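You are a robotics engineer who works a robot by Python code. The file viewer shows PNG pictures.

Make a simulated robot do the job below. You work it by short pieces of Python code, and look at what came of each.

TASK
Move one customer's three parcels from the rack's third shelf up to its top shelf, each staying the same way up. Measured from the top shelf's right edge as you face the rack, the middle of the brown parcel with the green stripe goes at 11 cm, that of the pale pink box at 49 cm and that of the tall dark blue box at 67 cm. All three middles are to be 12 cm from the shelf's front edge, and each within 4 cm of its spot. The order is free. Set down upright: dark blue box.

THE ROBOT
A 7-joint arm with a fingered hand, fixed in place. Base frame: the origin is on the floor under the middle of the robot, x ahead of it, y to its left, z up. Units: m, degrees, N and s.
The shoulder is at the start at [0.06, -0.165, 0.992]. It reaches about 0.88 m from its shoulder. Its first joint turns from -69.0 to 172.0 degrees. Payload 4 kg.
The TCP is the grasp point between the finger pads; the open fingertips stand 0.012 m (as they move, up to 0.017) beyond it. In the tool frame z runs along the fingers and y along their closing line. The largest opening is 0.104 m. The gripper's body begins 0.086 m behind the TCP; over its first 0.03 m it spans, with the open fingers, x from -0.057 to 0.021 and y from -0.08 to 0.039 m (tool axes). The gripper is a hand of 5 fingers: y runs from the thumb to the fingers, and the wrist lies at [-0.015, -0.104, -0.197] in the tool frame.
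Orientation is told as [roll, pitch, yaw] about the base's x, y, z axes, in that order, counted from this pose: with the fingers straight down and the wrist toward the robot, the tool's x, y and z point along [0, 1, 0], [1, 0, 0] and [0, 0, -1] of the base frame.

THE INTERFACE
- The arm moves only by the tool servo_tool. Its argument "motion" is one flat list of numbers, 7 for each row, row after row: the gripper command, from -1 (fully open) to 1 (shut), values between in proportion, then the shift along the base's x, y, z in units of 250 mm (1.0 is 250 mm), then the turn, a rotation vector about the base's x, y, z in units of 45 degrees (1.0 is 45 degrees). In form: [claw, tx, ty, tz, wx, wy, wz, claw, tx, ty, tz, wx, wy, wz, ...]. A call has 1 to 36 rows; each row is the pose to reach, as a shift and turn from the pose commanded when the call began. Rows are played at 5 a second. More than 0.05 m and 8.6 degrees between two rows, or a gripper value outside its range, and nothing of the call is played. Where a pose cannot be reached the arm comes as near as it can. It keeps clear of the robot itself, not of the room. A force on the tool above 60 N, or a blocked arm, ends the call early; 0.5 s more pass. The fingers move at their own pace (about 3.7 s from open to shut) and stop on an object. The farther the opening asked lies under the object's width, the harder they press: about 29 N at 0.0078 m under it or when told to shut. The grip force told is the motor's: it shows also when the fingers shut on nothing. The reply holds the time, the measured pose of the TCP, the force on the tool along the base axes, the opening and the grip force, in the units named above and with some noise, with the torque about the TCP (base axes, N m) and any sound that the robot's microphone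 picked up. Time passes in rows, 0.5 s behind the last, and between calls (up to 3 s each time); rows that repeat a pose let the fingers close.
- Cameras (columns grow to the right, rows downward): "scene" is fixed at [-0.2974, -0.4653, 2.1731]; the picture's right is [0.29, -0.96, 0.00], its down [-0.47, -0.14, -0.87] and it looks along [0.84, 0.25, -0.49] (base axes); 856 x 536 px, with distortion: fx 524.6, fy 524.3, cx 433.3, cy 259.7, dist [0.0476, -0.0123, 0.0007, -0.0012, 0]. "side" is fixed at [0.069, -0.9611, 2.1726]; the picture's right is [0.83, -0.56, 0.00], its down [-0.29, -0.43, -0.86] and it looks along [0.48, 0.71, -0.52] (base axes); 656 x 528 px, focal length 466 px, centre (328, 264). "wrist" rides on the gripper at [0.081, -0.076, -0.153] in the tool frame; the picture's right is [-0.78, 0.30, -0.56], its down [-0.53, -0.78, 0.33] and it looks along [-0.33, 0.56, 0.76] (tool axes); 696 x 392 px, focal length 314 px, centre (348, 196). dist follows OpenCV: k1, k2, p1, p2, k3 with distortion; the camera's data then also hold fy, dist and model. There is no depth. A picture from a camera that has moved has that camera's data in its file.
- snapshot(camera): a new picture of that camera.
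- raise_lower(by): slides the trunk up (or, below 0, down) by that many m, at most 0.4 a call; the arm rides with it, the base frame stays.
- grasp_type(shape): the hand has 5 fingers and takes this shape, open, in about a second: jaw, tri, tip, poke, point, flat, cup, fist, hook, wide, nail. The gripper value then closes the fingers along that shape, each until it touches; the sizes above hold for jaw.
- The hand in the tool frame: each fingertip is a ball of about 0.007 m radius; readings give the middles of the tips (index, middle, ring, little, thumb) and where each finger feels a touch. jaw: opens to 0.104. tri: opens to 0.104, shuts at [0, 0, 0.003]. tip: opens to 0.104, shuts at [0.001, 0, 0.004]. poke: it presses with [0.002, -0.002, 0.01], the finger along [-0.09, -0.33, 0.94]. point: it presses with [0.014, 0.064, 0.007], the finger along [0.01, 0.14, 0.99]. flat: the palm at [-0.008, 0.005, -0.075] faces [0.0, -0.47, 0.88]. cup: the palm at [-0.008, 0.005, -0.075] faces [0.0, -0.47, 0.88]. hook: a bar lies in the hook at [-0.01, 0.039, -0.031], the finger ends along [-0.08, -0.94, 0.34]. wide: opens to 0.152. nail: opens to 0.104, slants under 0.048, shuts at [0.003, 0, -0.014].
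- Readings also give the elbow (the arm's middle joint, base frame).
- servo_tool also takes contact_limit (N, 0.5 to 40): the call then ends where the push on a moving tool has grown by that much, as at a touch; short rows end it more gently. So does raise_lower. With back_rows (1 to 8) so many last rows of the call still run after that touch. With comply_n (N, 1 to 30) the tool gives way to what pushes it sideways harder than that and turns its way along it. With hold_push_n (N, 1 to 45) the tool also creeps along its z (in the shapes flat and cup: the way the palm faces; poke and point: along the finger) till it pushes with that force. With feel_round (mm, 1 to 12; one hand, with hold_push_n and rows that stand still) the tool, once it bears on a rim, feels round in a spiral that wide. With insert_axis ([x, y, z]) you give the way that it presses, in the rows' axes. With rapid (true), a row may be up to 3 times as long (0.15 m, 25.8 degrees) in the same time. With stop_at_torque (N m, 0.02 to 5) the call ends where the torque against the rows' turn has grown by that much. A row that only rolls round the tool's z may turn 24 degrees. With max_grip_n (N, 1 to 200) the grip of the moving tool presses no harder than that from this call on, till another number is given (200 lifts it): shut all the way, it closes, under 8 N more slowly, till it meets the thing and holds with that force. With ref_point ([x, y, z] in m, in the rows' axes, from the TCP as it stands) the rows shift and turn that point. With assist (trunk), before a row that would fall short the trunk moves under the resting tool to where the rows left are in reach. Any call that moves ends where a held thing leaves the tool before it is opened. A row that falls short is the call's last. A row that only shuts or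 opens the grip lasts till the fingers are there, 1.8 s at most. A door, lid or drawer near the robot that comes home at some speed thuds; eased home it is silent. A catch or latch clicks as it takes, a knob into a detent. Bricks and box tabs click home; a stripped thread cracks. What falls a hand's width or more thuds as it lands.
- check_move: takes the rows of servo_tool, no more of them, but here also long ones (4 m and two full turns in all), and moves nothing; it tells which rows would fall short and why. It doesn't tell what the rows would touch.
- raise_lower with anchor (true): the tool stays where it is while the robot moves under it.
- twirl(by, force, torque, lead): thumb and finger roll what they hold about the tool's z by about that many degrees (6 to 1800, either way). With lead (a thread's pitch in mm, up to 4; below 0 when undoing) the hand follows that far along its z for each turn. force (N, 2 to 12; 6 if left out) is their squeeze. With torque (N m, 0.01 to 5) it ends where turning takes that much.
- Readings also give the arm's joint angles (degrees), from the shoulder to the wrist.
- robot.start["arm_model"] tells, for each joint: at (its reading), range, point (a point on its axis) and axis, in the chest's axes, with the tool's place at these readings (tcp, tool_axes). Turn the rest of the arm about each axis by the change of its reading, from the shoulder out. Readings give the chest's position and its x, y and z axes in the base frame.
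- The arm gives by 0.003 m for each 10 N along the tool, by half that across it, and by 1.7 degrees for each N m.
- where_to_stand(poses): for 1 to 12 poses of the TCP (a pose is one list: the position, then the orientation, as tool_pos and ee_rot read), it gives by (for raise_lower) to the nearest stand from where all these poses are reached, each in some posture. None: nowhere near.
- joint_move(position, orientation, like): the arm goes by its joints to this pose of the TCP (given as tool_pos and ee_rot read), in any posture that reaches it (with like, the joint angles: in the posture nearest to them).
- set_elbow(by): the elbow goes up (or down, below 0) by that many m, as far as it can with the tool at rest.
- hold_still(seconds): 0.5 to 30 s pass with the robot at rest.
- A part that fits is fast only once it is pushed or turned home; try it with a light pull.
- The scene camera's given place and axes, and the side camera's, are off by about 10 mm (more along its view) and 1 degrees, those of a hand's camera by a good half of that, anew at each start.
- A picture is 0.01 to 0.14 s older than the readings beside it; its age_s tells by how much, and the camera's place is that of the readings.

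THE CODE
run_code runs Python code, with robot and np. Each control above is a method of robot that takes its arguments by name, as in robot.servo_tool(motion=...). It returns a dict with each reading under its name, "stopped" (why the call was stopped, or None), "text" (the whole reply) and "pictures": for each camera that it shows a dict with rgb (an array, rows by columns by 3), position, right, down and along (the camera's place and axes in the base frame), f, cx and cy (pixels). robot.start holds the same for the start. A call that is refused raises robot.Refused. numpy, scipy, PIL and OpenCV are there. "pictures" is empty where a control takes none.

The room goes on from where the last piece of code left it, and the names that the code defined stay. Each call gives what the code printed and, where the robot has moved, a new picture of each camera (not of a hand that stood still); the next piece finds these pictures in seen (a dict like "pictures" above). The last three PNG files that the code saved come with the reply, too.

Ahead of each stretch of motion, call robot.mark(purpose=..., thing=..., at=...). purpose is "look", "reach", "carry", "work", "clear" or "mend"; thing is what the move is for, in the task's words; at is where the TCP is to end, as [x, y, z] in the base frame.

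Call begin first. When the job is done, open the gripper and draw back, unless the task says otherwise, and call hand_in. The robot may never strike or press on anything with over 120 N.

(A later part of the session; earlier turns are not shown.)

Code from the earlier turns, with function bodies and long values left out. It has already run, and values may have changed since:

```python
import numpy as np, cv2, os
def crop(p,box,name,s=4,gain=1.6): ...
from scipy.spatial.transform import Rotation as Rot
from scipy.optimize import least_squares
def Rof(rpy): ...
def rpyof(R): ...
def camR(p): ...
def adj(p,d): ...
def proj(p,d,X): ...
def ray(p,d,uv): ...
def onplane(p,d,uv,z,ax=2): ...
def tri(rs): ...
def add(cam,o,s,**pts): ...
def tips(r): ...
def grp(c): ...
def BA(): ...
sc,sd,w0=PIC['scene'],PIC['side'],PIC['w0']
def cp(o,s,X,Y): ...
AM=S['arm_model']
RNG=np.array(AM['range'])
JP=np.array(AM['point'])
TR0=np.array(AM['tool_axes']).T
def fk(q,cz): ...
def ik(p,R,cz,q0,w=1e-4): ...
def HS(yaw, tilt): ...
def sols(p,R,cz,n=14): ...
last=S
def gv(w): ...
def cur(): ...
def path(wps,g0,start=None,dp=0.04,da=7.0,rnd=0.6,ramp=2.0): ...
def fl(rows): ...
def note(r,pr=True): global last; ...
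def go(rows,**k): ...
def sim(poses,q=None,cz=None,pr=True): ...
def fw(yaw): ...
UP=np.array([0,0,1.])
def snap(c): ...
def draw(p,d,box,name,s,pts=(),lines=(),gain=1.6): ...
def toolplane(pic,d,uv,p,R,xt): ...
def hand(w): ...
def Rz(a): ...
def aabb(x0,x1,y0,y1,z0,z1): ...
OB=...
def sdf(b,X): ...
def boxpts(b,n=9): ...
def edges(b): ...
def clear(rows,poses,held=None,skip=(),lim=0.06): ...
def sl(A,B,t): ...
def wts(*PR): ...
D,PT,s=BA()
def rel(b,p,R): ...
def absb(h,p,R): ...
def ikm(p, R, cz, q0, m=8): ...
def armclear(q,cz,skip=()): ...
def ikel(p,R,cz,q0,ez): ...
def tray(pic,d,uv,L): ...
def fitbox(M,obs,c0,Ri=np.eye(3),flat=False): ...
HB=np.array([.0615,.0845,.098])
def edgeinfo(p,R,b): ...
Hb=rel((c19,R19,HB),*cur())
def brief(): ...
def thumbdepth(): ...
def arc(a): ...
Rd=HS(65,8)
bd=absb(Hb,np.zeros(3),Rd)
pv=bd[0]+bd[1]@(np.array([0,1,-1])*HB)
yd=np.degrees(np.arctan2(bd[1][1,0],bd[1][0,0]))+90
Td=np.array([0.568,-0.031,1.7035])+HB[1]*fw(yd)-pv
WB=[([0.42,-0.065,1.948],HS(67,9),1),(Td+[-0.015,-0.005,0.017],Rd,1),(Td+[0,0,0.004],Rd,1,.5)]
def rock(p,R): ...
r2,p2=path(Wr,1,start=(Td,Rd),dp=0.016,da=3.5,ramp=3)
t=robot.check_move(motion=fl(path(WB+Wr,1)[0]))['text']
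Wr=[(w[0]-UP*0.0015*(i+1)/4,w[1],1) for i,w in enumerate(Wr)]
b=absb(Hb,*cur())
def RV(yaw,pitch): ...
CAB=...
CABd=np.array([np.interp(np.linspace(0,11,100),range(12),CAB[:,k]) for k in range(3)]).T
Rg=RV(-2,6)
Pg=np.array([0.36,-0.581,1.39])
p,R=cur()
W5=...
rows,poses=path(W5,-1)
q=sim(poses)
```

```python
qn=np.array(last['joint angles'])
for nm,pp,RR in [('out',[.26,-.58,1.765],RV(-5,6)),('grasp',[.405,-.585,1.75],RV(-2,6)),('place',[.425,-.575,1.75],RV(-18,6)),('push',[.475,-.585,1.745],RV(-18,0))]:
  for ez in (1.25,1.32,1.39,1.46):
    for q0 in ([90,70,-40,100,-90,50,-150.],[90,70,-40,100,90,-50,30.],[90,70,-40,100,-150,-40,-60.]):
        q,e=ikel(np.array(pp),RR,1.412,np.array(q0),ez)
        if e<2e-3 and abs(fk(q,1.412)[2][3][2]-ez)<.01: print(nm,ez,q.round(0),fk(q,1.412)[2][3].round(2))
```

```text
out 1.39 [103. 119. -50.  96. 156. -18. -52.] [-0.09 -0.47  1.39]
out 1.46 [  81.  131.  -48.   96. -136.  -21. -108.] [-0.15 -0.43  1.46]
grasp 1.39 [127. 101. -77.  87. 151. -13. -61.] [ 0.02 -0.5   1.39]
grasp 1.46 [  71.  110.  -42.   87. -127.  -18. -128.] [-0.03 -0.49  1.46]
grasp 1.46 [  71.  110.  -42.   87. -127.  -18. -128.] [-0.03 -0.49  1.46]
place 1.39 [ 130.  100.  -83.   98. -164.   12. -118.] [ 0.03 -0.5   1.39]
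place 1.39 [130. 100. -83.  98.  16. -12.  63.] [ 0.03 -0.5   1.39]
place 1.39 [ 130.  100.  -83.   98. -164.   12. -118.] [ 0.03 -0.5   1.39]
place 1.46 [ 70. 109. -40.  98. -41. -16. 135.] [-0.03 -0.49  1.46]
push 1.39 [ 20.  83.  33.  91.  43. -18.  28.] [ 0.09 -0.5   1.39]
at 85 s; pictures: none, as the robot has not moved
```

```python
def ikswiv(p,R,cz,sw):
    sh=JP[1]+[0.0015,-0.0012,cz]; wr=np.array(p)+R@(TR0.T@(JP[5]-AM['tcp'])); L1_=np.linalg.norm(JP[3]-JP[1]); L2_=np.linalg.norm(JP[5]-JP[3])
    d=np.linalg.norm(wr-sh); n=(wr-sh)/d; a=(L1_**2-L2_**2+d*d)/(2*d); h=np.sqrt(max(L1_**2-a*a,0))
    u=-UP+n*n[2]; u/=np.linalg.norm(u); v=np.cross(n,u); v*=np.sign(v[0])
    el=sh+a*n+h*(np.cos(np.radians(sw))*u+np.sin(np.radians(sw))*v)
    e=(el-sh)/L1_; q0=np.array([np.degrees(np.arctan2(e[0],-e[2])),np.degrees(np.arcsin(-e[1])),0,90,-90,40,-100.])
    best=None
    for j3 in (-90,0,90):
        q0[2]=j3
        s=least_squares(lambda x:(lambda P:np.r_[P[3]-el,P[5]-wr])(fk(np.r_[x,q0[4:]],cz)[2]),q0[:4],max_nfev=25)
        if s.x[3]>0 and (best is None or s.cost<best.cost-1e-7): best=s
    s=least_squares(lambda x:Rot.from_matrix(fk(np.r_[best.x,x],cz)[1]@R.T).as_rotvec(),q0[4:],max_nfev=40)
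    w=(s.x+180)%360-180
    if w[1]<0: w=(np.array([w[0]+180,-w[1],w[2]+180])+180)%360-180
    return np.r_[(best.x+180)%360-180,w],el
for nm,pp,RR in [('grasp3',[.405,-.585,1.39],RV(-2,6)),('out3',[.26,-.58,1.41],RV(-5,6)),('mid',[.26,-.58,1.6],RV(-8,6)),('outT',[.26,-.57,1.77],RV(-12,6)),('place',[.425,-.575,1.75],RV(-18,6))]:
    for sw in (-90,-60,-30,0,30,60):
        q,el=ikswiv(pp,RR,1.412,sw); print(nm,sw,q.round(0),el.round(2))
```

```text
grasp3 -90 [ 117.  119. -127.   94.   61.   57.   21.] [-0.07 -0.47  1.33]
grasp3 -60 [ 146.  132. -129.   94.   27.   41.   42.] [-0.05 -0.43  1.23]
grasp3 -30 [ 168.  145. -123.   94.  -20.   40.   77.] [ 0.02 -0.37  1.15]
grasp3 0 [ 10.  25.  67.  94. -57.  54. 101.] [ 0.12 -0.33  1.12]
grasp3 30 [ 32.  19.  80.  94. -81.  75. 110.] [ 0.23 -0.3   1.15]
grasp3 60 [  54.   18.   95.   94. -101.   97.  109.] [ 0.32 -0.29  1.23]
out3 -90 [ 104.  141. -112.  105.   53.   58.   32.] [-0.18 -0.39  1.34]
out3 -60 [-50.  31.  71. 105.  19.  44.  57.] [-0.15 -0.36  1.23]
out3 -30 [-24.  25.  79. 105. -24.  45.  93.] [-0.06 -0.33  1.14]
out3 0 [  1.  22.  88. 105. -56.  61. 116.] [ 0.07 -0.31  1.11]
out3 30 [ 26.  24.  97. 105. -77.  83. 126.] [ 0.19 -0.32  1.14]
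out3 60 [ 51.  28. 106. 105. -94. 108. 128.] [ 0.28 -0.34  1.23]
mid -90 [ 83. 141. -79. 110.  74.  43.  33.] [-0.19 -0.39  1.45]
mid -60 [-66.  43.  99. 110.  33.  22.  61.] [-0.16 -0.41  1.32]
mid -30 [-32.  46.  94. 110. -44.  25. 127.] [-0.06 -0.42  1.22]
mid 0 [  2.  46.  87. 110. -78.  47. 148.] [ 0.07 -0.42  1.19]
mid 30 [ 36.  43.  81. 110. -95.  73. 149.] [ 0.2  -0.41  1.22]
mid 60 [-113.  141. -101.  110. -111.   97.  144.] [ 0.29 -0.39  1.32]
outT -90 [-115.   36.  130.  102.   88.   29.   38.] [-0.17 -0.38  1.54]
outT -60 [ 88. 128. -46. 102.  32.   7.  77.] [-0.14 -0.44  1.43]
outT -30 [122. 114. -56. 102. -81.  22. 172.] [-0.05 -0.48  1.36]
outT 0 [-173.  108.  -98.  102.  -99.   46.  172.] [ 0.07 -0.49  1.33]
outT 30 [-118.  118. -129.  102. -113.   69.  164.] [ 0.19 -0.47  1.36]
outT 60 [ -88.  133. -133.  102. -129.   89.  152.] [ 0.28 -0.42  1.43]
place -90 [-129.   60.  146.   98.  126.   27.  -19.] [-0.05 -0.47  1.53]
place -60 [ 94. 103. -54.  98. 163.  12. -77.] [-0.   -0.5   1.42]
place -30 [-164.  105. -134.   98. -131.   21. -165.] [ 0.09 -0.5   1.34]
place 0 [  51.   57.   34.   98. -125.   39.  167.] [ 0.21 -0.46  1.32]
place 30 [  71.   39.   40.   98. -131.   58.  148.] [ 0.31 -0.39  1.34]
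place 60 [  89.   24.   51.   98. -143.   74.  129.] [ 0.36 -0.32  1.42]
at 85 s; pictures: none, as the robot has not moved
```

```python
p,R=cur()
def flip(q): return np.r_[q[:4],(q[4]+360)%360-180,-q[5],(q[6]+360)%360-180]
def jsim(qa,qb,pr=False):
    pa,pb=fk(qa,1.412)[0],fk(qb,1.412)[0]; u=(pb-pa)/np.linalg.norm(pb-pa); mx=0;dv=0;rot=0;Rp_=None; zmin=9
    for t in np.linspace(0,1,13):
        q=qa+(qb-qa)*t; a,b,pts=fk(q,1.412); C,r,N=hand(.125); X=a+C@b.T; m=(X[:,0]+r).max(); mx=max(mx,m); d=np.linalg.norm(np.cross(a-pa,u)); dv=max(dv,d); zmin=min(zmin,a[2])
        if Rp_ is not None: rot+=np.degrees(Rot.from_matrix(b@Rp_.T).magnitude())
        Rp_=b
        if pr: print(round(t,2),a.round(2),'el',pts[3].round(2),'wr',pts[5].round(2),round(m,3))
    return round(mx,3),round(dv,3),round(rot),round(zmin,3)
for P1,R1 in [([0.33,-0.30,1.85],HS(55,-15)),([0.28,-0.35,1.83],HS(45,-15)),([0.27,-0.42,1.78],HS(30,-15)),([0.25,-0.5,1.80],HS(10,-15))]:
    W5=[(p-0.04*fw(65)+0.003*UP,R,-1,.6),([0.40,-0.22,1.87],HS(62,-15),gv(.14)),(P1,R1,gv(.12))]
    rows,poses=path(W5,-1); qa=sim(poses,pr=False)
    for P2 in ([0.33,-0.58,1.39],[0.28,-0.58,1.39]):
      for sw in (-20,0,15):
        qb=flip(ikswiv(P2,Rg,1.412,sw)[0])
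        if qb[1]>90: qb[0]=(qb[0]+360)%360-180; qb[1]=180-qb[1]; qb[2]=(qb[2]+360)%360-180
        print(P1,qa.round(0),P2,sw,qb.round(0),jsim(qa,qb))
```

```text
[0.33, -0.3, 1.85] [141.  79. -60. 103. -86.  67. -60.] [0.33, -0.58, 1.39] -20 [-11.  27.  71. 100. 145. -48. -85.] (np.float64(0.525), np.float64(0.207), 269, np.float64(1.39))
[0.33, -0.3, 1.85] [141.  79. -60. 103. -86.  67. -60.] [0.33, -0.58, 1.39] 0 [  5.  23.  78. 100. 124. -59. -72.] (np.float64(0.486), np.float64(0.209), 268, np.float64(1.39))
[0.33, -0.3, 1.85] [141.  79. -60. 103. -86.  67. -60.] [0.33, -0.58, 1.39] 15 [ 17.  21.  83. 100. 112. -70. -66.] (np.float64(0.454), np.float64(0.223), 270, np.float64(1.39))
[0.33, -0.3, 1.85] [141.  79. -60. 103. -86.  67. -60.] [0.28, -0.58, 1.39] -20 [-14.  24.  78. 101. 145. -52. -81.] (np.float64(0.505), np.float64(0.222), 269, np.float64(1.39))
[0.33, -0.3, 1.85] [141.  79. -60. 103. -86.  67. -60.] [0.28, -0.58, 1.39] 0 [  2.  22.  85. 101. 126. -63. -68.] (np.float64(0.463), np.float64(0.219), 268, np.float64(1.39))
[0.33, -0.3, 1.85] [141.  79. -60. 103. -86.  67. -60.] [0.28, -0.58, 1.39] 15 [ 14.  22.  90. 101. 114. -74. -61.] (np.float64(0.427), np.float64(0.232), 270, np.float64(1.39))
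[0.28, -0.35, 1.83] [147.  85. -57. 106. -90.  77. -60.] [0.33, -0.58, 1.39] -20 [-11.  27.  71. 100. 145. -48. -85.] (np.float64(0.502), np.float64(0.206), 282, np.float64(1.39))
[0.28, -0.35, 1.83] [147.  85. -57. 106. -90.  77. -60.] [0.33, -0.58, 1.39] 0 [  5.  23.  78. 100. 124. -59. -72.] (np.float64(0.465), np.float64(0.201), 281, np.float64(1.39))
[0.28, -0.35, 1.83] [147.  85. -57. 106. -90.  77. -60.] [0.33, -0.58, 1.39] 15 [ 17.  21.  83. 100. 112. -70. -66.] (np.float64(0.441), np.float64(0.215), 283, np.float64(1.39))
[0.28, -0.35, 1.83] [147.  85. -57. 106. -90.  77. -60.] [0.28, -0.58, 1.39] -20 [-14.  24.  78. 101. 145. -52. -81.] (np.float64(0.483), np.float64(0.218), 282, np.float64(1.39))
[0.28, -0.35, 1.83] [147.  85. -57. 106. -90.  77. -60.] [0.28, -0.58, 1.39] 0 [  2.  22.  85. 101. 126. -63. -68.] (np.float64(0.44), np.float64(0.209), 281, np.float64(1.39))
[0.28, -0.35, 1.83] [147.  85. -57. 106. -90.  77. -60.] [0.28, -0.58, 1.39] 15 [ 14.  22.  90. 101. 114. -74. -61.] (np.float64(0.406), np.float64(0.222), 283, np.float64(1.39))
[0.27, -0.42, 1.78] [145.  96. -57. 113. -99.  78. -62.] [0.33, -0.58, 1.39] -20 [-11.  27.  71. 100. 145. -48. -85.] (np.float64(0.489), np.float64(0.198), 297, np.float64(1.39))
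[0.27, -0.42, 1.78] [145.  96. -57. 113. -99.  78. -62.] [0.33, -0.58, 1.39] 0 [  5.  23.  78. 100. 124. -59. -72.] (np.float64(0.454), np.float64(0.193), 296, np.float64(1.39))
[0.27, -0.42, 1.78] [145.  96. -57. 113. -99.  78. -62.] [0.33, -0.58, 1.39] 15 [ 17.  21.  83. 100. 112. -70. -66.] (np.float64(0.427), np.float64(0.196), 298, np.float64(1.39))
[0.27, -0.42, 1.78] [145.  96. -57. 113. -99.  78. -62.] [0.28, -0.58, 1.39] -20 [-14.  24.  78. 101. 145. -52. -81.] (np.float64(0.469), np.float64(0.205), 297, np.float64(1.39))
[0.27, -0.42, 1.78] [145.  96. -57. 113. -99.  78. -62.] [0.28, -0.58, 1.39] 0 [  2.  22.  85. 101. 126. -63. -68.] (np.float64(0.423), np.float64(0.205), 296, np.float64(1.39))
[0.27, -0.42, 1.78] [145.  96. -57. 113. -99.  78. -62.] [0.28, -0.58, 1.39] 15 [ 14.  22.  90. 101. 114. -74. -61.] (np.float64(0.393), np.float64(0.221), 298, np.float64(1.39))
[0.25, -0.5, 1.8] [ 149.   92.  -58.  109. -119.   87.  -66.] [0.33, -0.58, 1.39] -20 [-11.  27.  71. 100. 145. -48. -85.] (np.float64(0.491), np.float64(0.288), 321, np.float64(1.39))
[0.25, -0.5, 1.8] [ 149.   92.  -58.  109. -119.   87.  -66.] [0.33, -0.58, 1.39] 0 [  5.  23.  78. 100. 124. -59. -72.] (np.float64(0.456), np.float64(0.275), 320, np.float64(1.39))
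[0.25, -0.5, 1.8] [ 149.   92.  -58.  109. -119.   87.  -66.] [0.33, -0.58, 1.39] 15 [ 17.  21.  83. 100. 112. -70. -66.] (np.float64(0.429), np.float64(0.268), 321, np.float64(1.39))
[0.25, -0.5, 1.8] [ 149.   92.  -58.  109. -119.   87.  -66.] [0.28, -0.58, 1.39] -20 [-14.  24.  78. 101. 145. -52. -81.] (np.float64(0.472), np.float64(0.289), 321, np.float64(1.39))
[0.25, -0.5, 1.8] [ 149.   92.  -58.  109. -119.   87.  -66.] [0.28, -0.58, 1.39] 0 [  2.  22.  85. 101. 126. -63. -68.] (np.float64(0.424), np.float64(0.277), 320, np.float64(1.39))
[0.25, -0.5, 1.8] [ 149.   92.  -58.  109. -119.   87.  -66.] [0.28, -0.58, 1.39] 15 [ 14.  22.  90. 101. 114. -74. -61.] (np.float64(0.395), np.float64(0.274), 321, np.float64(1.39))
at 85 s; pictures: none, as the robot has not moved
```

```python
def RU(yaw,pitch): return RV(yaw,pitch)@np.diag([-1,-1,1.])
def marg(q): return np.minimum(q-RNG[:,0],RNG[:,1]-q).min().round(0)
for pit in (0,10):
  for yw in (-75,-55,-35,-15,20,50,80):
    R_=RU(yw,pit); x=0.425-(0.163*np.cos(np.radians(yw))+0.066*abs(np.sin(np.radians(yw))))
    for y in (-.6,-.45,-.3):
        q,e=ikm(np.array([x,y,1.772]),R_,1.412,np.array([150,50,-70,70,-120,100,20.]))
        if e<3e-3: print(pit,yw,round(x,2),y,q.round(0),round(e,4),marg(q),fk(q,1.412)[2][3].round(2))
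for pit in (0,6):
    q,e=ikm(np.array([.425,-.575,1.75]),RU(-18,pit),1.412,np.array([150,50,-70,70,-120,100,20.])); print('place',q.round(0),e)
    for sw in (-120,-90,-60,-30,0): print('grasp',sw,*[a.round(2) for a in ikswiv([.405,-.585,1.39],RU(-2,pit),1.412,sw)])
```

```text
0 50 0.27 -0.3 [170.  67. -88.  76. -42. 115.  -1.] 0.0002 0.0 [ 0.09 -0.47  1.56]
10 20 0.25 -0.3 [164.  70. -67.  96. -64. 113.  29.] 0.0 2.0 [ 0.09 -0.48  1.55]
10 50 0.27 -0.3 [157.  73. -71.  83. -45. 108.   3.] 0.0 7.0 [ 0.1  -0.48  1.52]
10 80 0.33 -0.3 [ 162.   64. -105.   60.  -17.  112.  -34.] 0.0 3.0 [ 0.12 -0.46  1.57]
place [ 152.   65.  -81.   63. -110.  107.    4.] 1.6492597410321267e-07
grasp -120 [ 40.92 131.25 -60.31 105.06 -25.39  26.74 -46.62] [-0.07 -0.43  1.58]
grasp -90 [ 76.63 121.18 -70.17 105.06 -66.96  44.84 -17.67] [-0.09 -0.46  1.46]
grasp -60 [124.11 117.49 -92.77 105.07 -88.08  68.67 -11.41] [-0.05 -0.48  1.33]
grasp -30 [ 169.47  123.06 -113.13  105.07 -105.24   92.88  -14.26] [ 0.04 -0.46  1.24]
grasp 0 [-157.21  133.8  -120.26  105.07 -125.49  114.97  -24.95] [ 0.16 -0.42  1.21]
place [ 145.   69.  -71.   70. -112.  104.    5.] 6.839010546386637e-08
grasp -120 [-136.42   49.11  115.26  106.71  -12.73   21.45  -60.85] [-0.08 -0.43  1.57]
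grasp -90 [ 80.53 122.62 -75.71 106.69 -64.85  37.76 -21.5 ] [-0.1  -0.46  1.44]
grasp -60 [125.56 120.71 -95.51 106.69 -87.21  61.71 -13.76] [-0.07 -0.47  1.32]
grasp -30 [ 167.05  126.49 -111.5   106.7  -103.77   86.24  -16.2 ] [ 0.03 -0.45  1.23]
grasp 0 [-160.7   136.39 -116.98  106.7  -122.33  108.96  -25.87] [ 0.15 -0.41  1.2 ]
at 85 s; pictures: none, as the robot has not moved
```

```python
p,R=cur(); Rg=RU(-2,4); Pg=np.array([0.355,-0.595,1.389]); Gg=np.array([0.403,-0.597,1.389])
W5=[(p-0.04*fw(65)+0.003*UP,R,-1,.6),([0.38,-0.24,1.86],sl(R,Rg,.12),gv(.14)),([0.33,-0.42,1.72],sl(R,Rg,.5),gv(.13)),([0.32,-0.565,1.50],sl(R,Rg,.95),gv(.12)),([0.325,-0.593,1.395],Rg,gv(.12)),(Pg,Rg,gv(.12),.6)]
rows,poses=path(W5,-1); clear(rows,poses); q=sim(poses)
print(robot.check_move(motion=fl(rows))['text'][:200])
Hg=rel(OB['brown'],Gg,Rg)
W6=[(Gg+[-.01,.002,.015],RU(-2,7),0),([0.29,-0.53,1.42],RU(18,10),0),([0.265,-0.43,1.55],RU(35,12),0),([0.27,-0.36,1.775],RU(45,13),0),([0.36,-0.46,1.775],RU(15,12),0),([0.42,-0.575,1.765],RU(-18,7),0),([0.424,-0.58,1.749],RU(-18,4),0)]
r2,p2=path(W6,0,start=(Gg,Rg)); clear(r2,p2,Hg,skip=('brown',)); q=sim(p2,q)
def coarse(W):
    p,R=cur(); return np.array([np.r_[0,(np.array(w[0])-p)/.25,np.degrees(Rot.from_matrix(w[1]@R.T).as_rotvec())/45] for w in W])
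print(robot.check_move(motion=fl(coarse(W5+[(Gg,Rg)]+W6+[([.39,-.565,1.78],RU(-18,4)),([.47,-.59,1.783],RU(-18,4))])))['text'][:300])
```

```text
25 rows {'top': (0.0518, 10, 'ri2'), 'beam': (0.0518, 10, 'ri2'), 'pink': (0.0226, 1, 'p20'), 'brown': (0.0239, 24, 'mi2'), 'blue': (0.0073, 0, 'th1')}
[ 0.531 -0.092  1.88 ] [ 130.   47.  -71.   88. -106.   45.  -46.] el [ 0.24 -0.4   1.58] wr [ 0.36 -0.22  1.81] cam [ 0.39 -0.21  1.92] 0.0
[ 0.523 -0.109  1.881] [ 131.   49.  -70.   89. -104.   45.  -48.] el [ 0.24 -0.41  1.57] wr [ 0.35 -0.23  1.82] cam [ 0.38 -0.23  1.92] 0.0
[ 0.505 -0.132  1.88 ] [ 131.   53.  -69.   91. -102.   47.  -49.] el [ 0.22 -0.42  1.56] wr [ 0.33 -0.25  1.81] cam [ 0.36 -0.25  1.92] 0.0
[ 0.478 -0.156  1.876] [ 133.   57.  -68.   95. -100.   50.  -47.] el [ 0.2  -0.44  1.55] wr [ 0.3  -0.27  1.81] cam [ 0.34 -0.28  1.91] 0.0
[ 0.448 -0.182  1.871] [134.  62. -66.  98. -97.  54. -45.] el [ 0.18 -0.46  1.54] wr [ 0.27 -0.29  1.81] cam [ 0.3  -0.3   1.91] 0.0
[ 0.419 -0.207  1.866] [136.  66. -65. 101. -95.  58. -44.] el [ 0.16 -0.47  1.53] wr [ 0.23 -0.31  1.8 ] cam [ 0.27 -0.32  1.9 ] 0.0
[ 0.391 -0.233  1.859] [138.  70. -63. 103. -92.  62. -43.] el [ 0.14 -0.48  1.52] wr [ 0.2  -0.33  1.8 ] cam [ 0.25 -0.35  1.9 ] 0.0
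[ 0.375 -0.262  1.843] [139.  75. -63. 105. -90.  65. -40.] el [ 0.12 -0.49  1.5 ] wr [ 0.18 -0.35  1.78] cam [ 0.23 -0.37  1.88] 0.0
[ 0.366 -0.292  1.82 ] [139.  80. -63. 108. -89.  68. -36.] el [ 0.1  -0.5   1.48] wr [ 0.16 -0.37  1.77] cam [ 0.22 -0.4   1.86] 0.0
[ 0.357 -0.322  1.796] [139.  85. -62. 110. -88.  71. -33.] el [ 0.08 -0.5   1.46] wr [ 0.15 -0.39  1.75] cam [ 0.21 -0.43  1.83] 0.0
[ 0.349 -0.352  1.773] [139.  89. -62. 111. -87.  74. -30.] el [ 0.07 -0.5   1.44] wr [ 0.14 -0.41  1.73] cam [ 0.19 -0.45  1.81] 0.0
[ 0.34  -0.383  1.749] [139.  93. -62. 111. -85.  77. -28.] el [ 0.05 -0.5   1.42] wr [ 0.12 -0.42  1.72] cam [ 0.18 -0.48  1.79] 0.0
[ 0.333 -0.412  1.724] [139.  97. -62. 111. -84.  80. -26.] el [ 0.04 -0.5   1.4 ] wr [ 0.11 -0.44  1.7 ] cam [ 0.18 -0.51  1.77] 0.0
[ 0.329 -0.436  1.694] [139. 101. -63. 112. -84.  81. -24.] el [ 0.02 -0.5   1.38] wr [ 0.11 -0.46  1.69] cam [ 0.17 -0.53  1.74] 0.0
[ 0.327 -0.458  1.662] [138. 105. -65. 113. -83.  83. -21.] el [ 0.   -0.5   1.36] wr [ 0.1  -0.47  1.67] cam [ 0.17 -0.55  1.71] 0.0
[ 0.326 -0.48   1.629] [137. 109. -66. 113. -83.  84. -19.] el [-0.01 -0.49  1.35] wr [ 0.1  -0.48  1.65] cam [ 0.16 -0.57  1.68] 0.0
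[ 0.324 -0.502  1.596] [136. 113. -68. 113. -83.  85. -17.] el [-0.02 -0.49  1.34] wr [ 0.1  -0.49  1.63] cam [ 0.16 -0.58  1.65] 0.0
[ 0.323 -0.523  1.563] [134. 115. -70. 112. -83.  86. -15.] el [-0.04 -0.48  1.33] wr [ 0.11 -0.51  1.61] cam [ 0.16 -0.6   1.62] 0.0
[ 0.321 -0.545  1.53 ] [133. 118. -72. 111. -83.  86. -14.] el [-0.05 -0.47  1.32] wr [ 0.11 -0.53  1.6 ] cam [ 0.16 -0.62  1.59] 0.0
[ 0.321 -0.563  1.496] [132. 120. -75. 109. -84.  86. -14.] el [-0.06 -0.47  1.31] wr [ 0.11 -0.54  1.57] cam [ 0.16 -0.64  1.56] 0.0
[ 0.322 -0.576  1.459] [132. 124. -80. 109. -84.  83. -15.] el [-0.07 -0.46  1.3 ] wr [ 0.12 -0.55  1.54] cam [ 0.16 -0.65  1.52] 0.0
[ 0.325 -0.586  1.423] [132. 127. -85. 109. -85.  80. -17.] el [-0.08 -0.45  1.29] wr [ 0.12 -0.56  1.51] cam [ 0.16 -0.66  1.49] 0.0
[ 0.335 -0.592  1.398] [133. 128. -89. 108. -86.  77. -19.] el [-0.08 -0.45  1.28] wr [ 0.13 -0.57  1.49] cam [ 0.17 -0.67  1.46] 0.0
[ 0.349 -0.595  1.39 ] [133. 127. -92. 108. -87.  75. -18.] el [-0.08 -0.45  1.29] wr [ 0.15 -0.57  1.48] cam [ 0.19 -0.67  1.46] 0.0
[ 0.355 -0.595  1.389] [133. 126. -92. 107. -88.  74. -18.] el [-0.07 -0.45  1.29] wr [ 0.15 -0.57  1.48] cam [ 0.19 -0.67  1.45] 0.0
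every row is in reach
fingertips at the last pose, as now bent (base frame): [[0.354, -0.604, 1.316], [0.357, -0.587, 1.316], [0.354, -0.57, 1.315], [0.331, -0.553, 1.314], [0.346, -0.597, 1.454]]
26 rows {'top': (0.0066, 25, 'ri2'), 'beam': (0.0066, 25, 'ri2'), 's3': (0.0386, 0, 'mi2'), 'Htop': (0.001, 25), 'Hbeam': (0.001, 25), 'Hs3': (0.0291, 2), 'Hpost': (0.0429, 25), 'Hphone': (0.0301, 20)}
[ 0.396 -0.594  1.394] [133. 121. -97. 104. -88.  69. -16.] el [-0.05 -0.47  1.3 ] wr [ 0.19 -0.57  1.48] cam [ 0.24 -0.67  1.46] 0.0
[ 0.375 -0.583  1.405] [135. 124. -94. 106. -85.  72. -20.] el [-0.06 -0.46  1.29] wr [ 0.17 -0.57  1.48] cam [ 0.22 -0.67  1.46] 0.0
[ 0.344 -0.564  1.412] [136. 127. -90. 107. -78.  78. -26.] el [-0.07 -0.45  1.28] wr [ 0.13 -0.58  1.49] cam [ 0.19 -0.67  1.46] 0.0
[ 0.313 -0.543  1.418] [137. 130. -87. 107. -72.  84. -31.] el [-0.08 -0.44  1.27] wr [ 0.1  -0.58  1.49] cam [ 0.17 -0.66  1.47] 0.0
[ 0.291 -0.522  1.433] [137. 130. -83. 107. -67.  90. -32.] el [-0.08 -0.44  1.27] wr [ 0.09 -0.58  1.5 ] cam [ 0.16 -0.65  1.48] 0.0
[ 0.282 -0.499  1.46 ] [137. 128. -79. 108. -62.  93. -30.] el [-0.07 -0.45  1.27] wr [ 0.08 -0.57  1.53] cam [ 0.16 -0.64  1.51] 0.0
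[ 0.276 -0.476  1.49 ] [137. 124. -76. 108. -58.  96. -27.] el [-0.06 -0.46  1.29] wr [ 0.08 -0.56  1.55] cam [ 0.17 -0.62  1.54] 0.0
[ 0.271 -0.453  1.521] [137. 121. -72. 107. -54.  98. -23.] el [-0.05 -0.47  1.3 ] wr [ 0.08 -0.55  1.58] cam [ 0.17 -0.61  1.56] 0.0
[ 0.267 -0.433  1.552] [137. 116. -69. 106. -51. 100. -19.] el [-0.04 -0.48  1.32] wr [ 0.08 -0.54  1.61] cam [ 0.18 -0.59  1.59] 0.0
[ 0.266 -0.419  1.587] [137. 110. -65. 104. -49. 102. -15.] el [-0.01 -0.49  1.35] wr [ 0.08 -0.53  1.65] cam [ 0.18 -0.58  1.63] 0.0
[ 0.267 -0.407  1.624] [137. 103. -62. 100. -49. 104. -11.] el [ 0.01 -0.5   1.37] wr [ 0.09 -0.53  1.68] cam [ 0.19 -0.57  1.67] 0.0
[ 0.267 -0.396  1.661] [139.  96. -59.  96. -49. 107.  -6.] el [ 0.04 -0.5   1.4 ] wr [ 0.09 -0.52  1.72] cam [ 0.19 -0.56  1.7 ] 0.0
[ 0.268 -0.384  1.697] [141.  89. -57.  91. -50. 109.  -3.] el [ 0.07 -0.5   1.44] wr [ 0.1  -0.52  1.76] cam [ 0.2  -0.55  1.74] 0.0
[ 0.269 -0.373  1.734] [144.  82. -56.  85. -52. 112.  -0.] el [ 0.09 -0.5   1.47] wr [ 0.1  -0.51  1.79] cam [ 0.2  -0.55  1.77] 0.0
[ 0.274 -0.368  1.764] [146.  76. -56.  79. -54. 114.   1.] el [ 0.1  -0.49  1.5 ] wr [ 0.11 -0.5   1.82] cam [ 0.21 -0.54  1.8 ] 0.0
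[ 0.288 -0.381  1.774] [148.  74. -56.  77. -60. 114.   0.] el [ 0.11 -0.49  1.51] wr [ 0.11 -0.5   1.83] cam [ 0.21 -0.55  1.81] 0.0
[ 0.308 -0.402  1.775] [148.  74. -58.  76. -66. 114.  -0.] el [ 0.11 -0.49  1.51] wr [ 0.12 -0.5   1.83] cam [ 0.21 -0.56  1.82] 0.0
[ 0.328 -0.425  1.775] [148.  73. -59.  76. -73. 112.  -1.] el [ 0.11 -0.48  1.52] wr [ 0.13 -0.5   1.83] cam [ 0.21 -0.57  1.82] 0.0
[ 0.348 -0.447  1.775] [148.  73. -61.  75. -80. 111.  -1.] el [ 0.11 -0.48  1.52] wr [ 0.14 -0.5   1.84] cam [ 0.22 -0.58  1.82] 0.0
[ 0.364 -0.47   1.774] [148.  73. -63.  75. -86. 110.  -1.] el [ 0.12 -0.48  1.52] wr [ 0.15 -0.5   1.84] cam [ 0.22 -0.58  1.82] 0.0
[ 0.377 -0.493  1.772] [148.  72. -64.  74. -92. 109.  -0.] el [ 0.12 -0.48  1.52] wr [ 0.16 -0.5   1.84] cam [ 0.22 -0.59  1.82] 0.0
[ 0.389 -0.516  1.77 ] [148.  71. -66.  73. -98. 108.   1.] el [ 0.12 -0.48  1.53] wr [ 0.18 -0.5   1.84] cam [ 0.22 -0.59  1.82] 0.0
[ 0.401 -0.539  1.768] [ 147.   70.  -68.   71. -104.  107.    2.] el [ 0.13 -0.48  1.53] wr [ 0.19 -0.5   1.84] cam [ 0.23 -0.6   1.82] 0.0
[ 0.413 -0.562  1.764] [ 147.   69.  -71.   69. -109.  105.    3.] el [ 0.13 -0.47  1.53] wr [ 0.21 -0.5   1.84] cam [ 0.24 -0.6   1.82] 0.0
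[ 0.421 -0.576  1.754] [ 146.   68.  -72.   68. -112.  105.    4.] el [ 0.13 -0.47  1.54] wr [ 0.23 -0.5   1.84] cam [ 0.25 -0.61  1.82] 0.0
[ 0.424 -0.58   1.749] [ 146.   68.  -73.   67. -113.  106.    4.] el [ 0.14 -0.47  1.54] wr [ 0.23 -0.5   1.84] cam [ 0.25 -0.61  1.81] 0.0
every row is in reach
fingertips at the last pose, as now bent (base frame): [[0.467, -0.598, 1.71], [0.475, -0.583, 1.71], [0.477, -0.565, 1.709], [0.46, -0.543, 1.708], [0.462, -0.59, 1.848]]
at 85 s; pictures: scene, wrist, side
```

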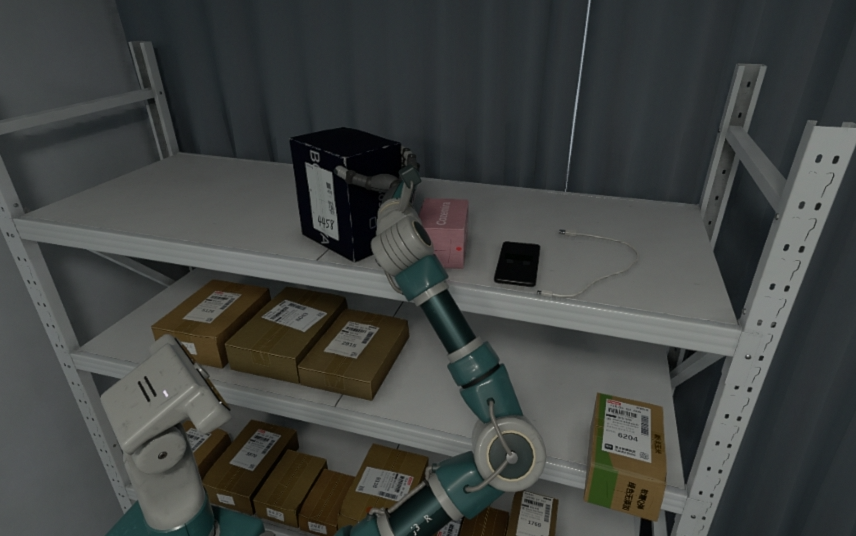

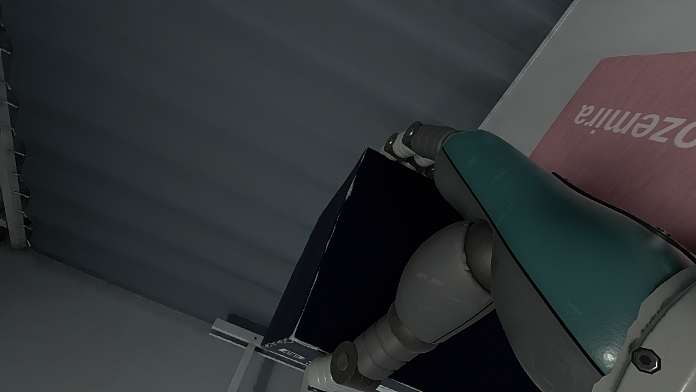

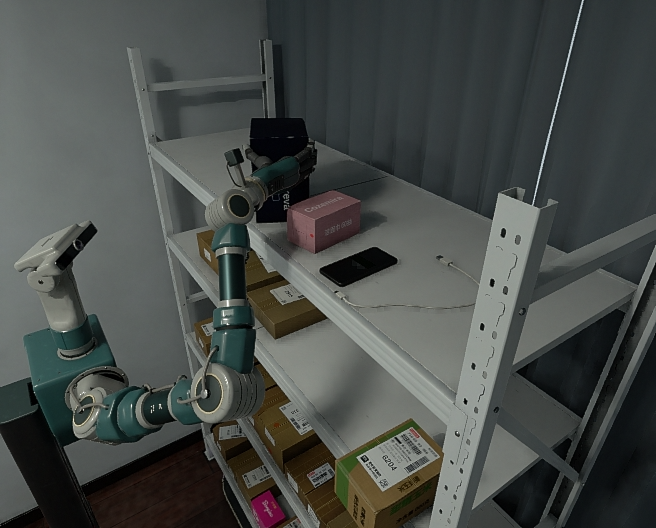

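```python
rows,poses=path(W5[:1],-1,ramp=1.5)
robot.mark(purpose="clear",thing="tall dark blue box",at=[float(x) for x in W5[0][0]])
note(robot.servo_tool(motion=fl(np.r_[[[-1,0,0,0,0,0,0]],rows])),False); brief()
rows,poses=path(W5[1:],-1); clear(rows,poses)
t=robot.check_move(motion=fl(rows))['text']
if t.startswith('every') and not last['stopped']:
    robot.mark(purpose="reach",thing="brown parcel with the green stripe",at=[float(x) for x in Gg])
    go(rows)
w22=snap('wrist'); sc22=snap('scene'); sd22=snap('side'); L22=last
draw(w22,D[2],(0,0,696,392),'a.png',2,tips(last),edges(OB['brown']),gain=2)
draw(sc22,D[0],(270,110,570,300),'b.png',4,(),edges(OB['blue'])+edges(OB['pink']),gain=2)
draw(sc22,D[0],(560,380,720,536),'c.png',6,tips(last),edges(OB['brown']),gain=2)
```

```text
88.0 None F [0.4, -0.3, 0.2] M [0.01, 0.03, -0.02] w 0.1517 grip 0.0 
 tips [[0.0061, 0.0825, -0.014], [-0.0109, 0.0832, -0.0134], [-0.0268, 0.084, -0.0169], [-0.0462, 0.0779, -0.0383], [-0.0006, -0.0839, -0.0153]] 
 touch None
23 rows {'top': (0.0509, 8, 'ri2'), 'beam': (0.0509, 8, 'ri2'), 'pink': (0.0242, 0, 'p20'), 'brown': (0.0239, 22, 'mi2'), 'blue': (0.0358, 0, 'ri2')}
time: 93.7
tool_pos: [0.3539, -0.5942, 1.3883]
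ee_rot: [177.0, 85.9, -4.8]
contact_force: [-0.4, 0.1, -0.4]
torque: [0.02, -0.01, -0.02]
grip_width: 0.1209
grip_force: 0.1
shape: wide
fingertips: [[0.0056, 0.0661, -0.0021], [-0.0109, 0.0664, -0.0001], [-0.0282, 0.0679, -0.0056], [-0.043, 0.0639, -0.0238], [0.0001, -0.0669, -0.0029]]
joint angles: [132.5, 126.6, -92.2, 108.9, -87.9, 73.5, -17.3]
elbow: [-0.0728, -0.4502, 1.2868]
joints allow a turn about the tool's z of: [210.0, -100.0]
trunk travel left (down, up): [-0.907, 0.003]
chest position: [0.0003, -0.0063, 1.4137]
chest axes: [[1.0, 0.0, 0.0001], [0.0, 1.0, 0.0043], [-0.0001, -0.0043, 1.0]]
at 94 s; pictures: scene, wrist, side, a.png, b.png, c.png
```

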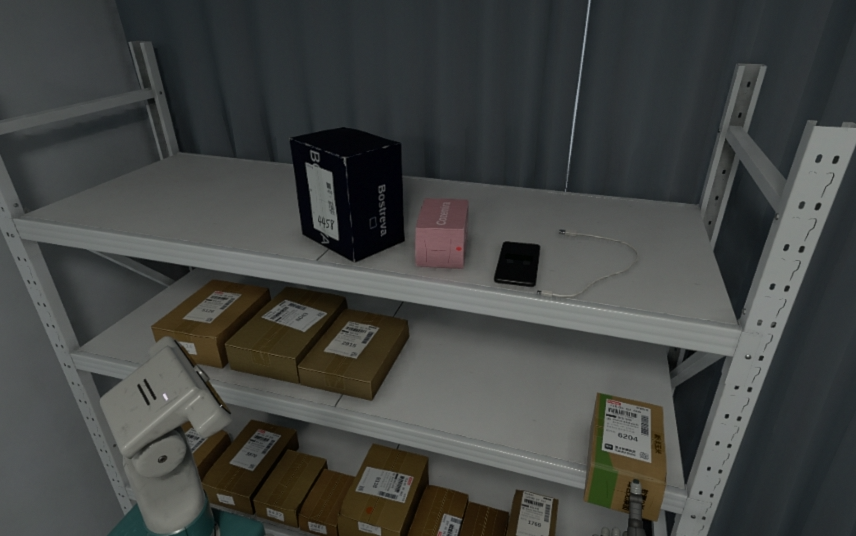

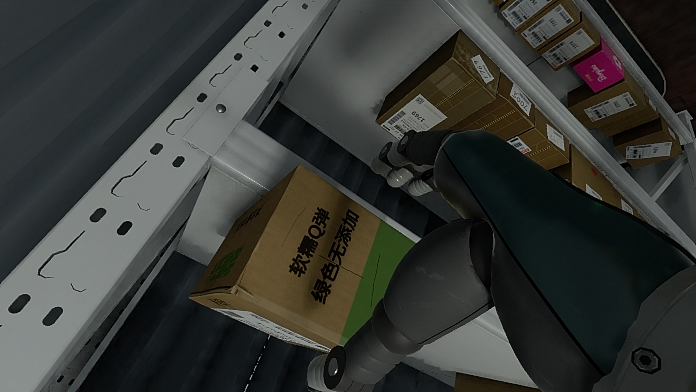

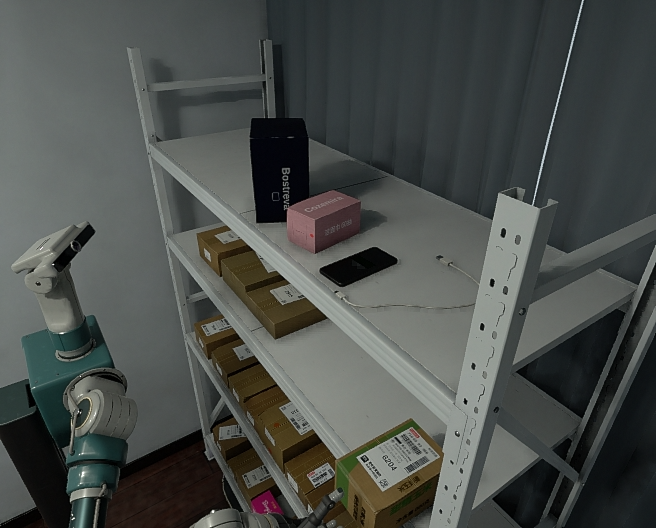

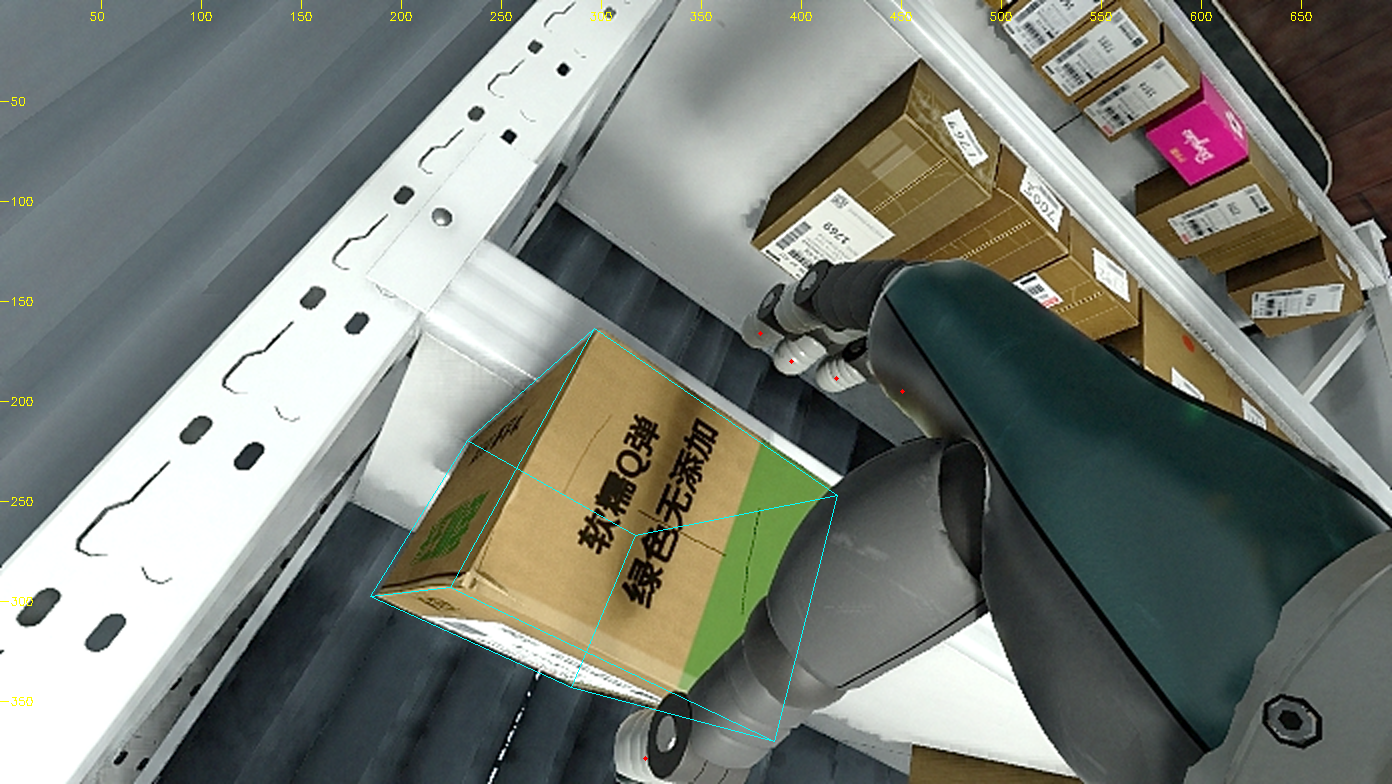

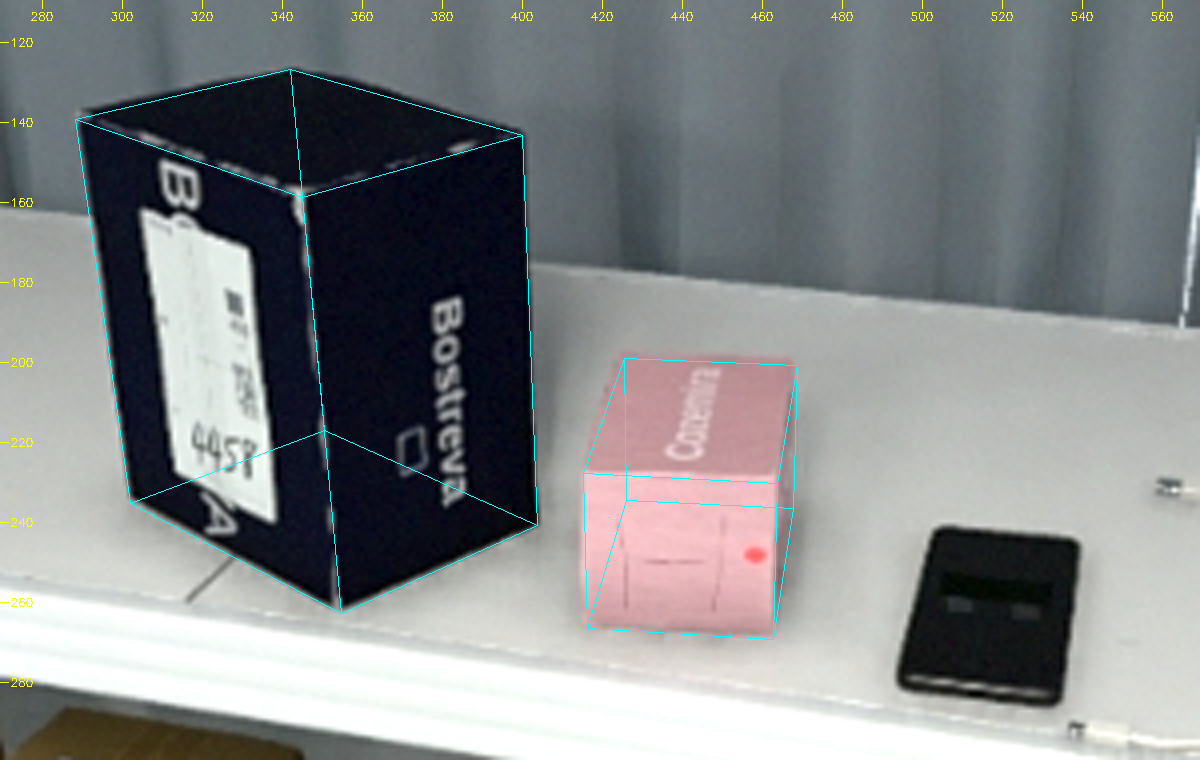

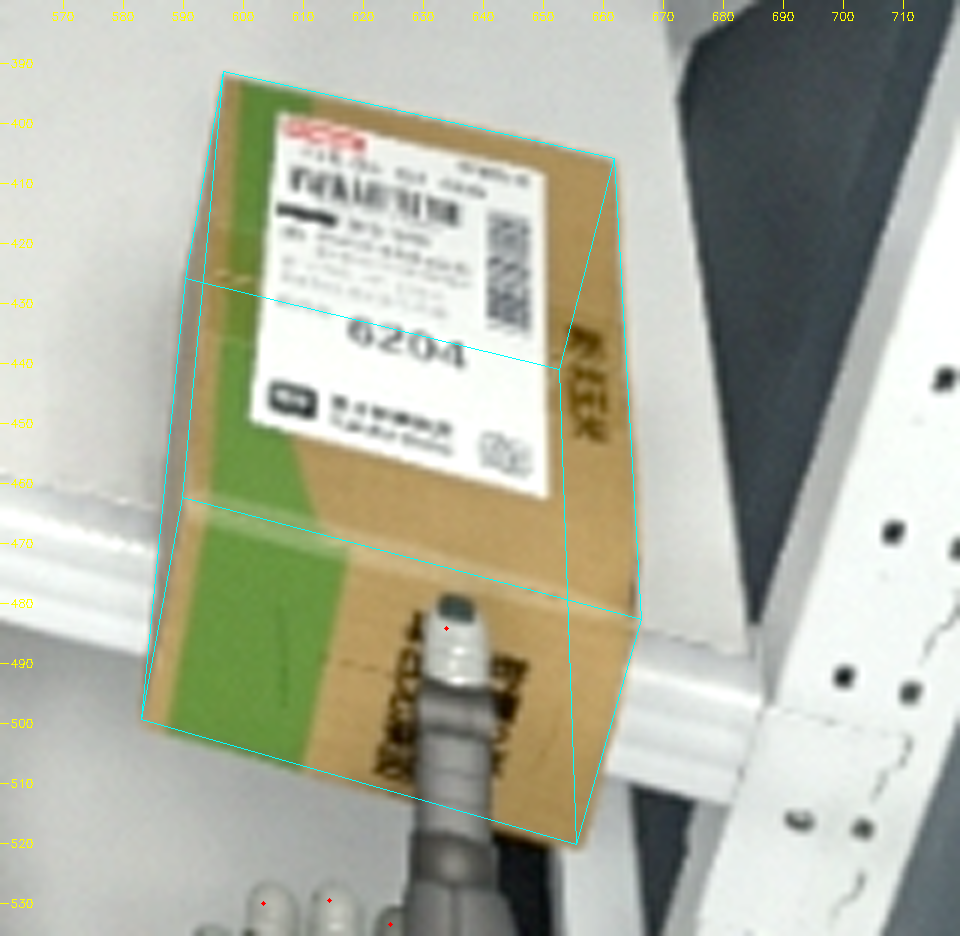

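```python
Gg=np.array([0.403,-0.596,1.388])
rows,poses=path([(Gg,Rg,gv(.114))],gv(.12),dp=0.02)
cl=np.repeat(rows[-1:],2,0); cl[:,0]=1
note(robot.servo_tool(motion=fl(np.r_[rows,cl]),max_grip_n=7),False); brief(); print(last['tool_pos'])
w23=snap('wrist'); L23=last; Hg=rel(OB['brown'],*cur())
tt=last.get('touch')
if last['grip_force']>4 and 0.08<last['grip_width']<0.11:
    robot.mark(purpose="carry",thing="brown parcel with the green stripe",at=[0.424,-0.575,1.749])
    p,R=cur()
    rows,poses=path([(p+[-.002,0,.001],R,1,.12),(p+[-.006,0,.014],RU(-2,6),1)],1,dp=0.008,da=2,ramp=1.5)
    note(robot.servo_tool(motion=fl(np.r_[rows,rows[-1:]]),max_grip_n=26),False); brief(); print(last['tool_pos'])
w24=snap('wrist'); sc24=snap('scene'); L24=last
draw(w24,D[2],(0,0,696,392),'a.png',2,tips(last),edges(absb(Hg,*cur())),gain=2)
draw(sc24,D[0],(560,370,720,536),'c.png',6,tips(last),edges(absb(Hg,*cur())),gain=2)
```

```text
97.0 None F [-1.58, -0.35, 0.25] M [-0.13, -0.03, -0.03] w 0.094 grip 6.4 
 tips [[0.0061, 0.0569, 0.0036], [-0.0115, 0.0516, 0.0031], [-0.0277, 0.0525, 0.0], [-0.0414, 0.0547, -0.0185], [0.0002, -0.0592, 0.0004]] 
 touch [[0.007, 0.0446, -0.0224], [-0.0107, 0.0467, 0.004], [-0.028, 0.046, 0.0005], None, [0.0006, -0.0499, -0.0161]]
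[0.4023, -0.5962, 1.3884]
99.0 None F [0.0, 0.3, -8.3] M [-0.01, 0.64, 0.0] w 0.0922 grip 25.6 
 tips [[0.0044, 0.054, 0.0033], [-0.0114, 0.0537, 0.0044], [-0.0285, 0.0534, -0.0001], [-0.0432, 0.0581, -0.0204], [0.0021, -0.0568, 0.002]] 
 touch [[0.0077, 0.0456, -0.0227], [-0.0109, 0.0487, 0.0043], [-0.027, 0.0476, 0.001], None, [0.002, -0.0484, -0.0115]]
[0.4, -0.5958, 1.3993]
at 99 s; pictures: scene, wrist, side, a.png, c.png
```

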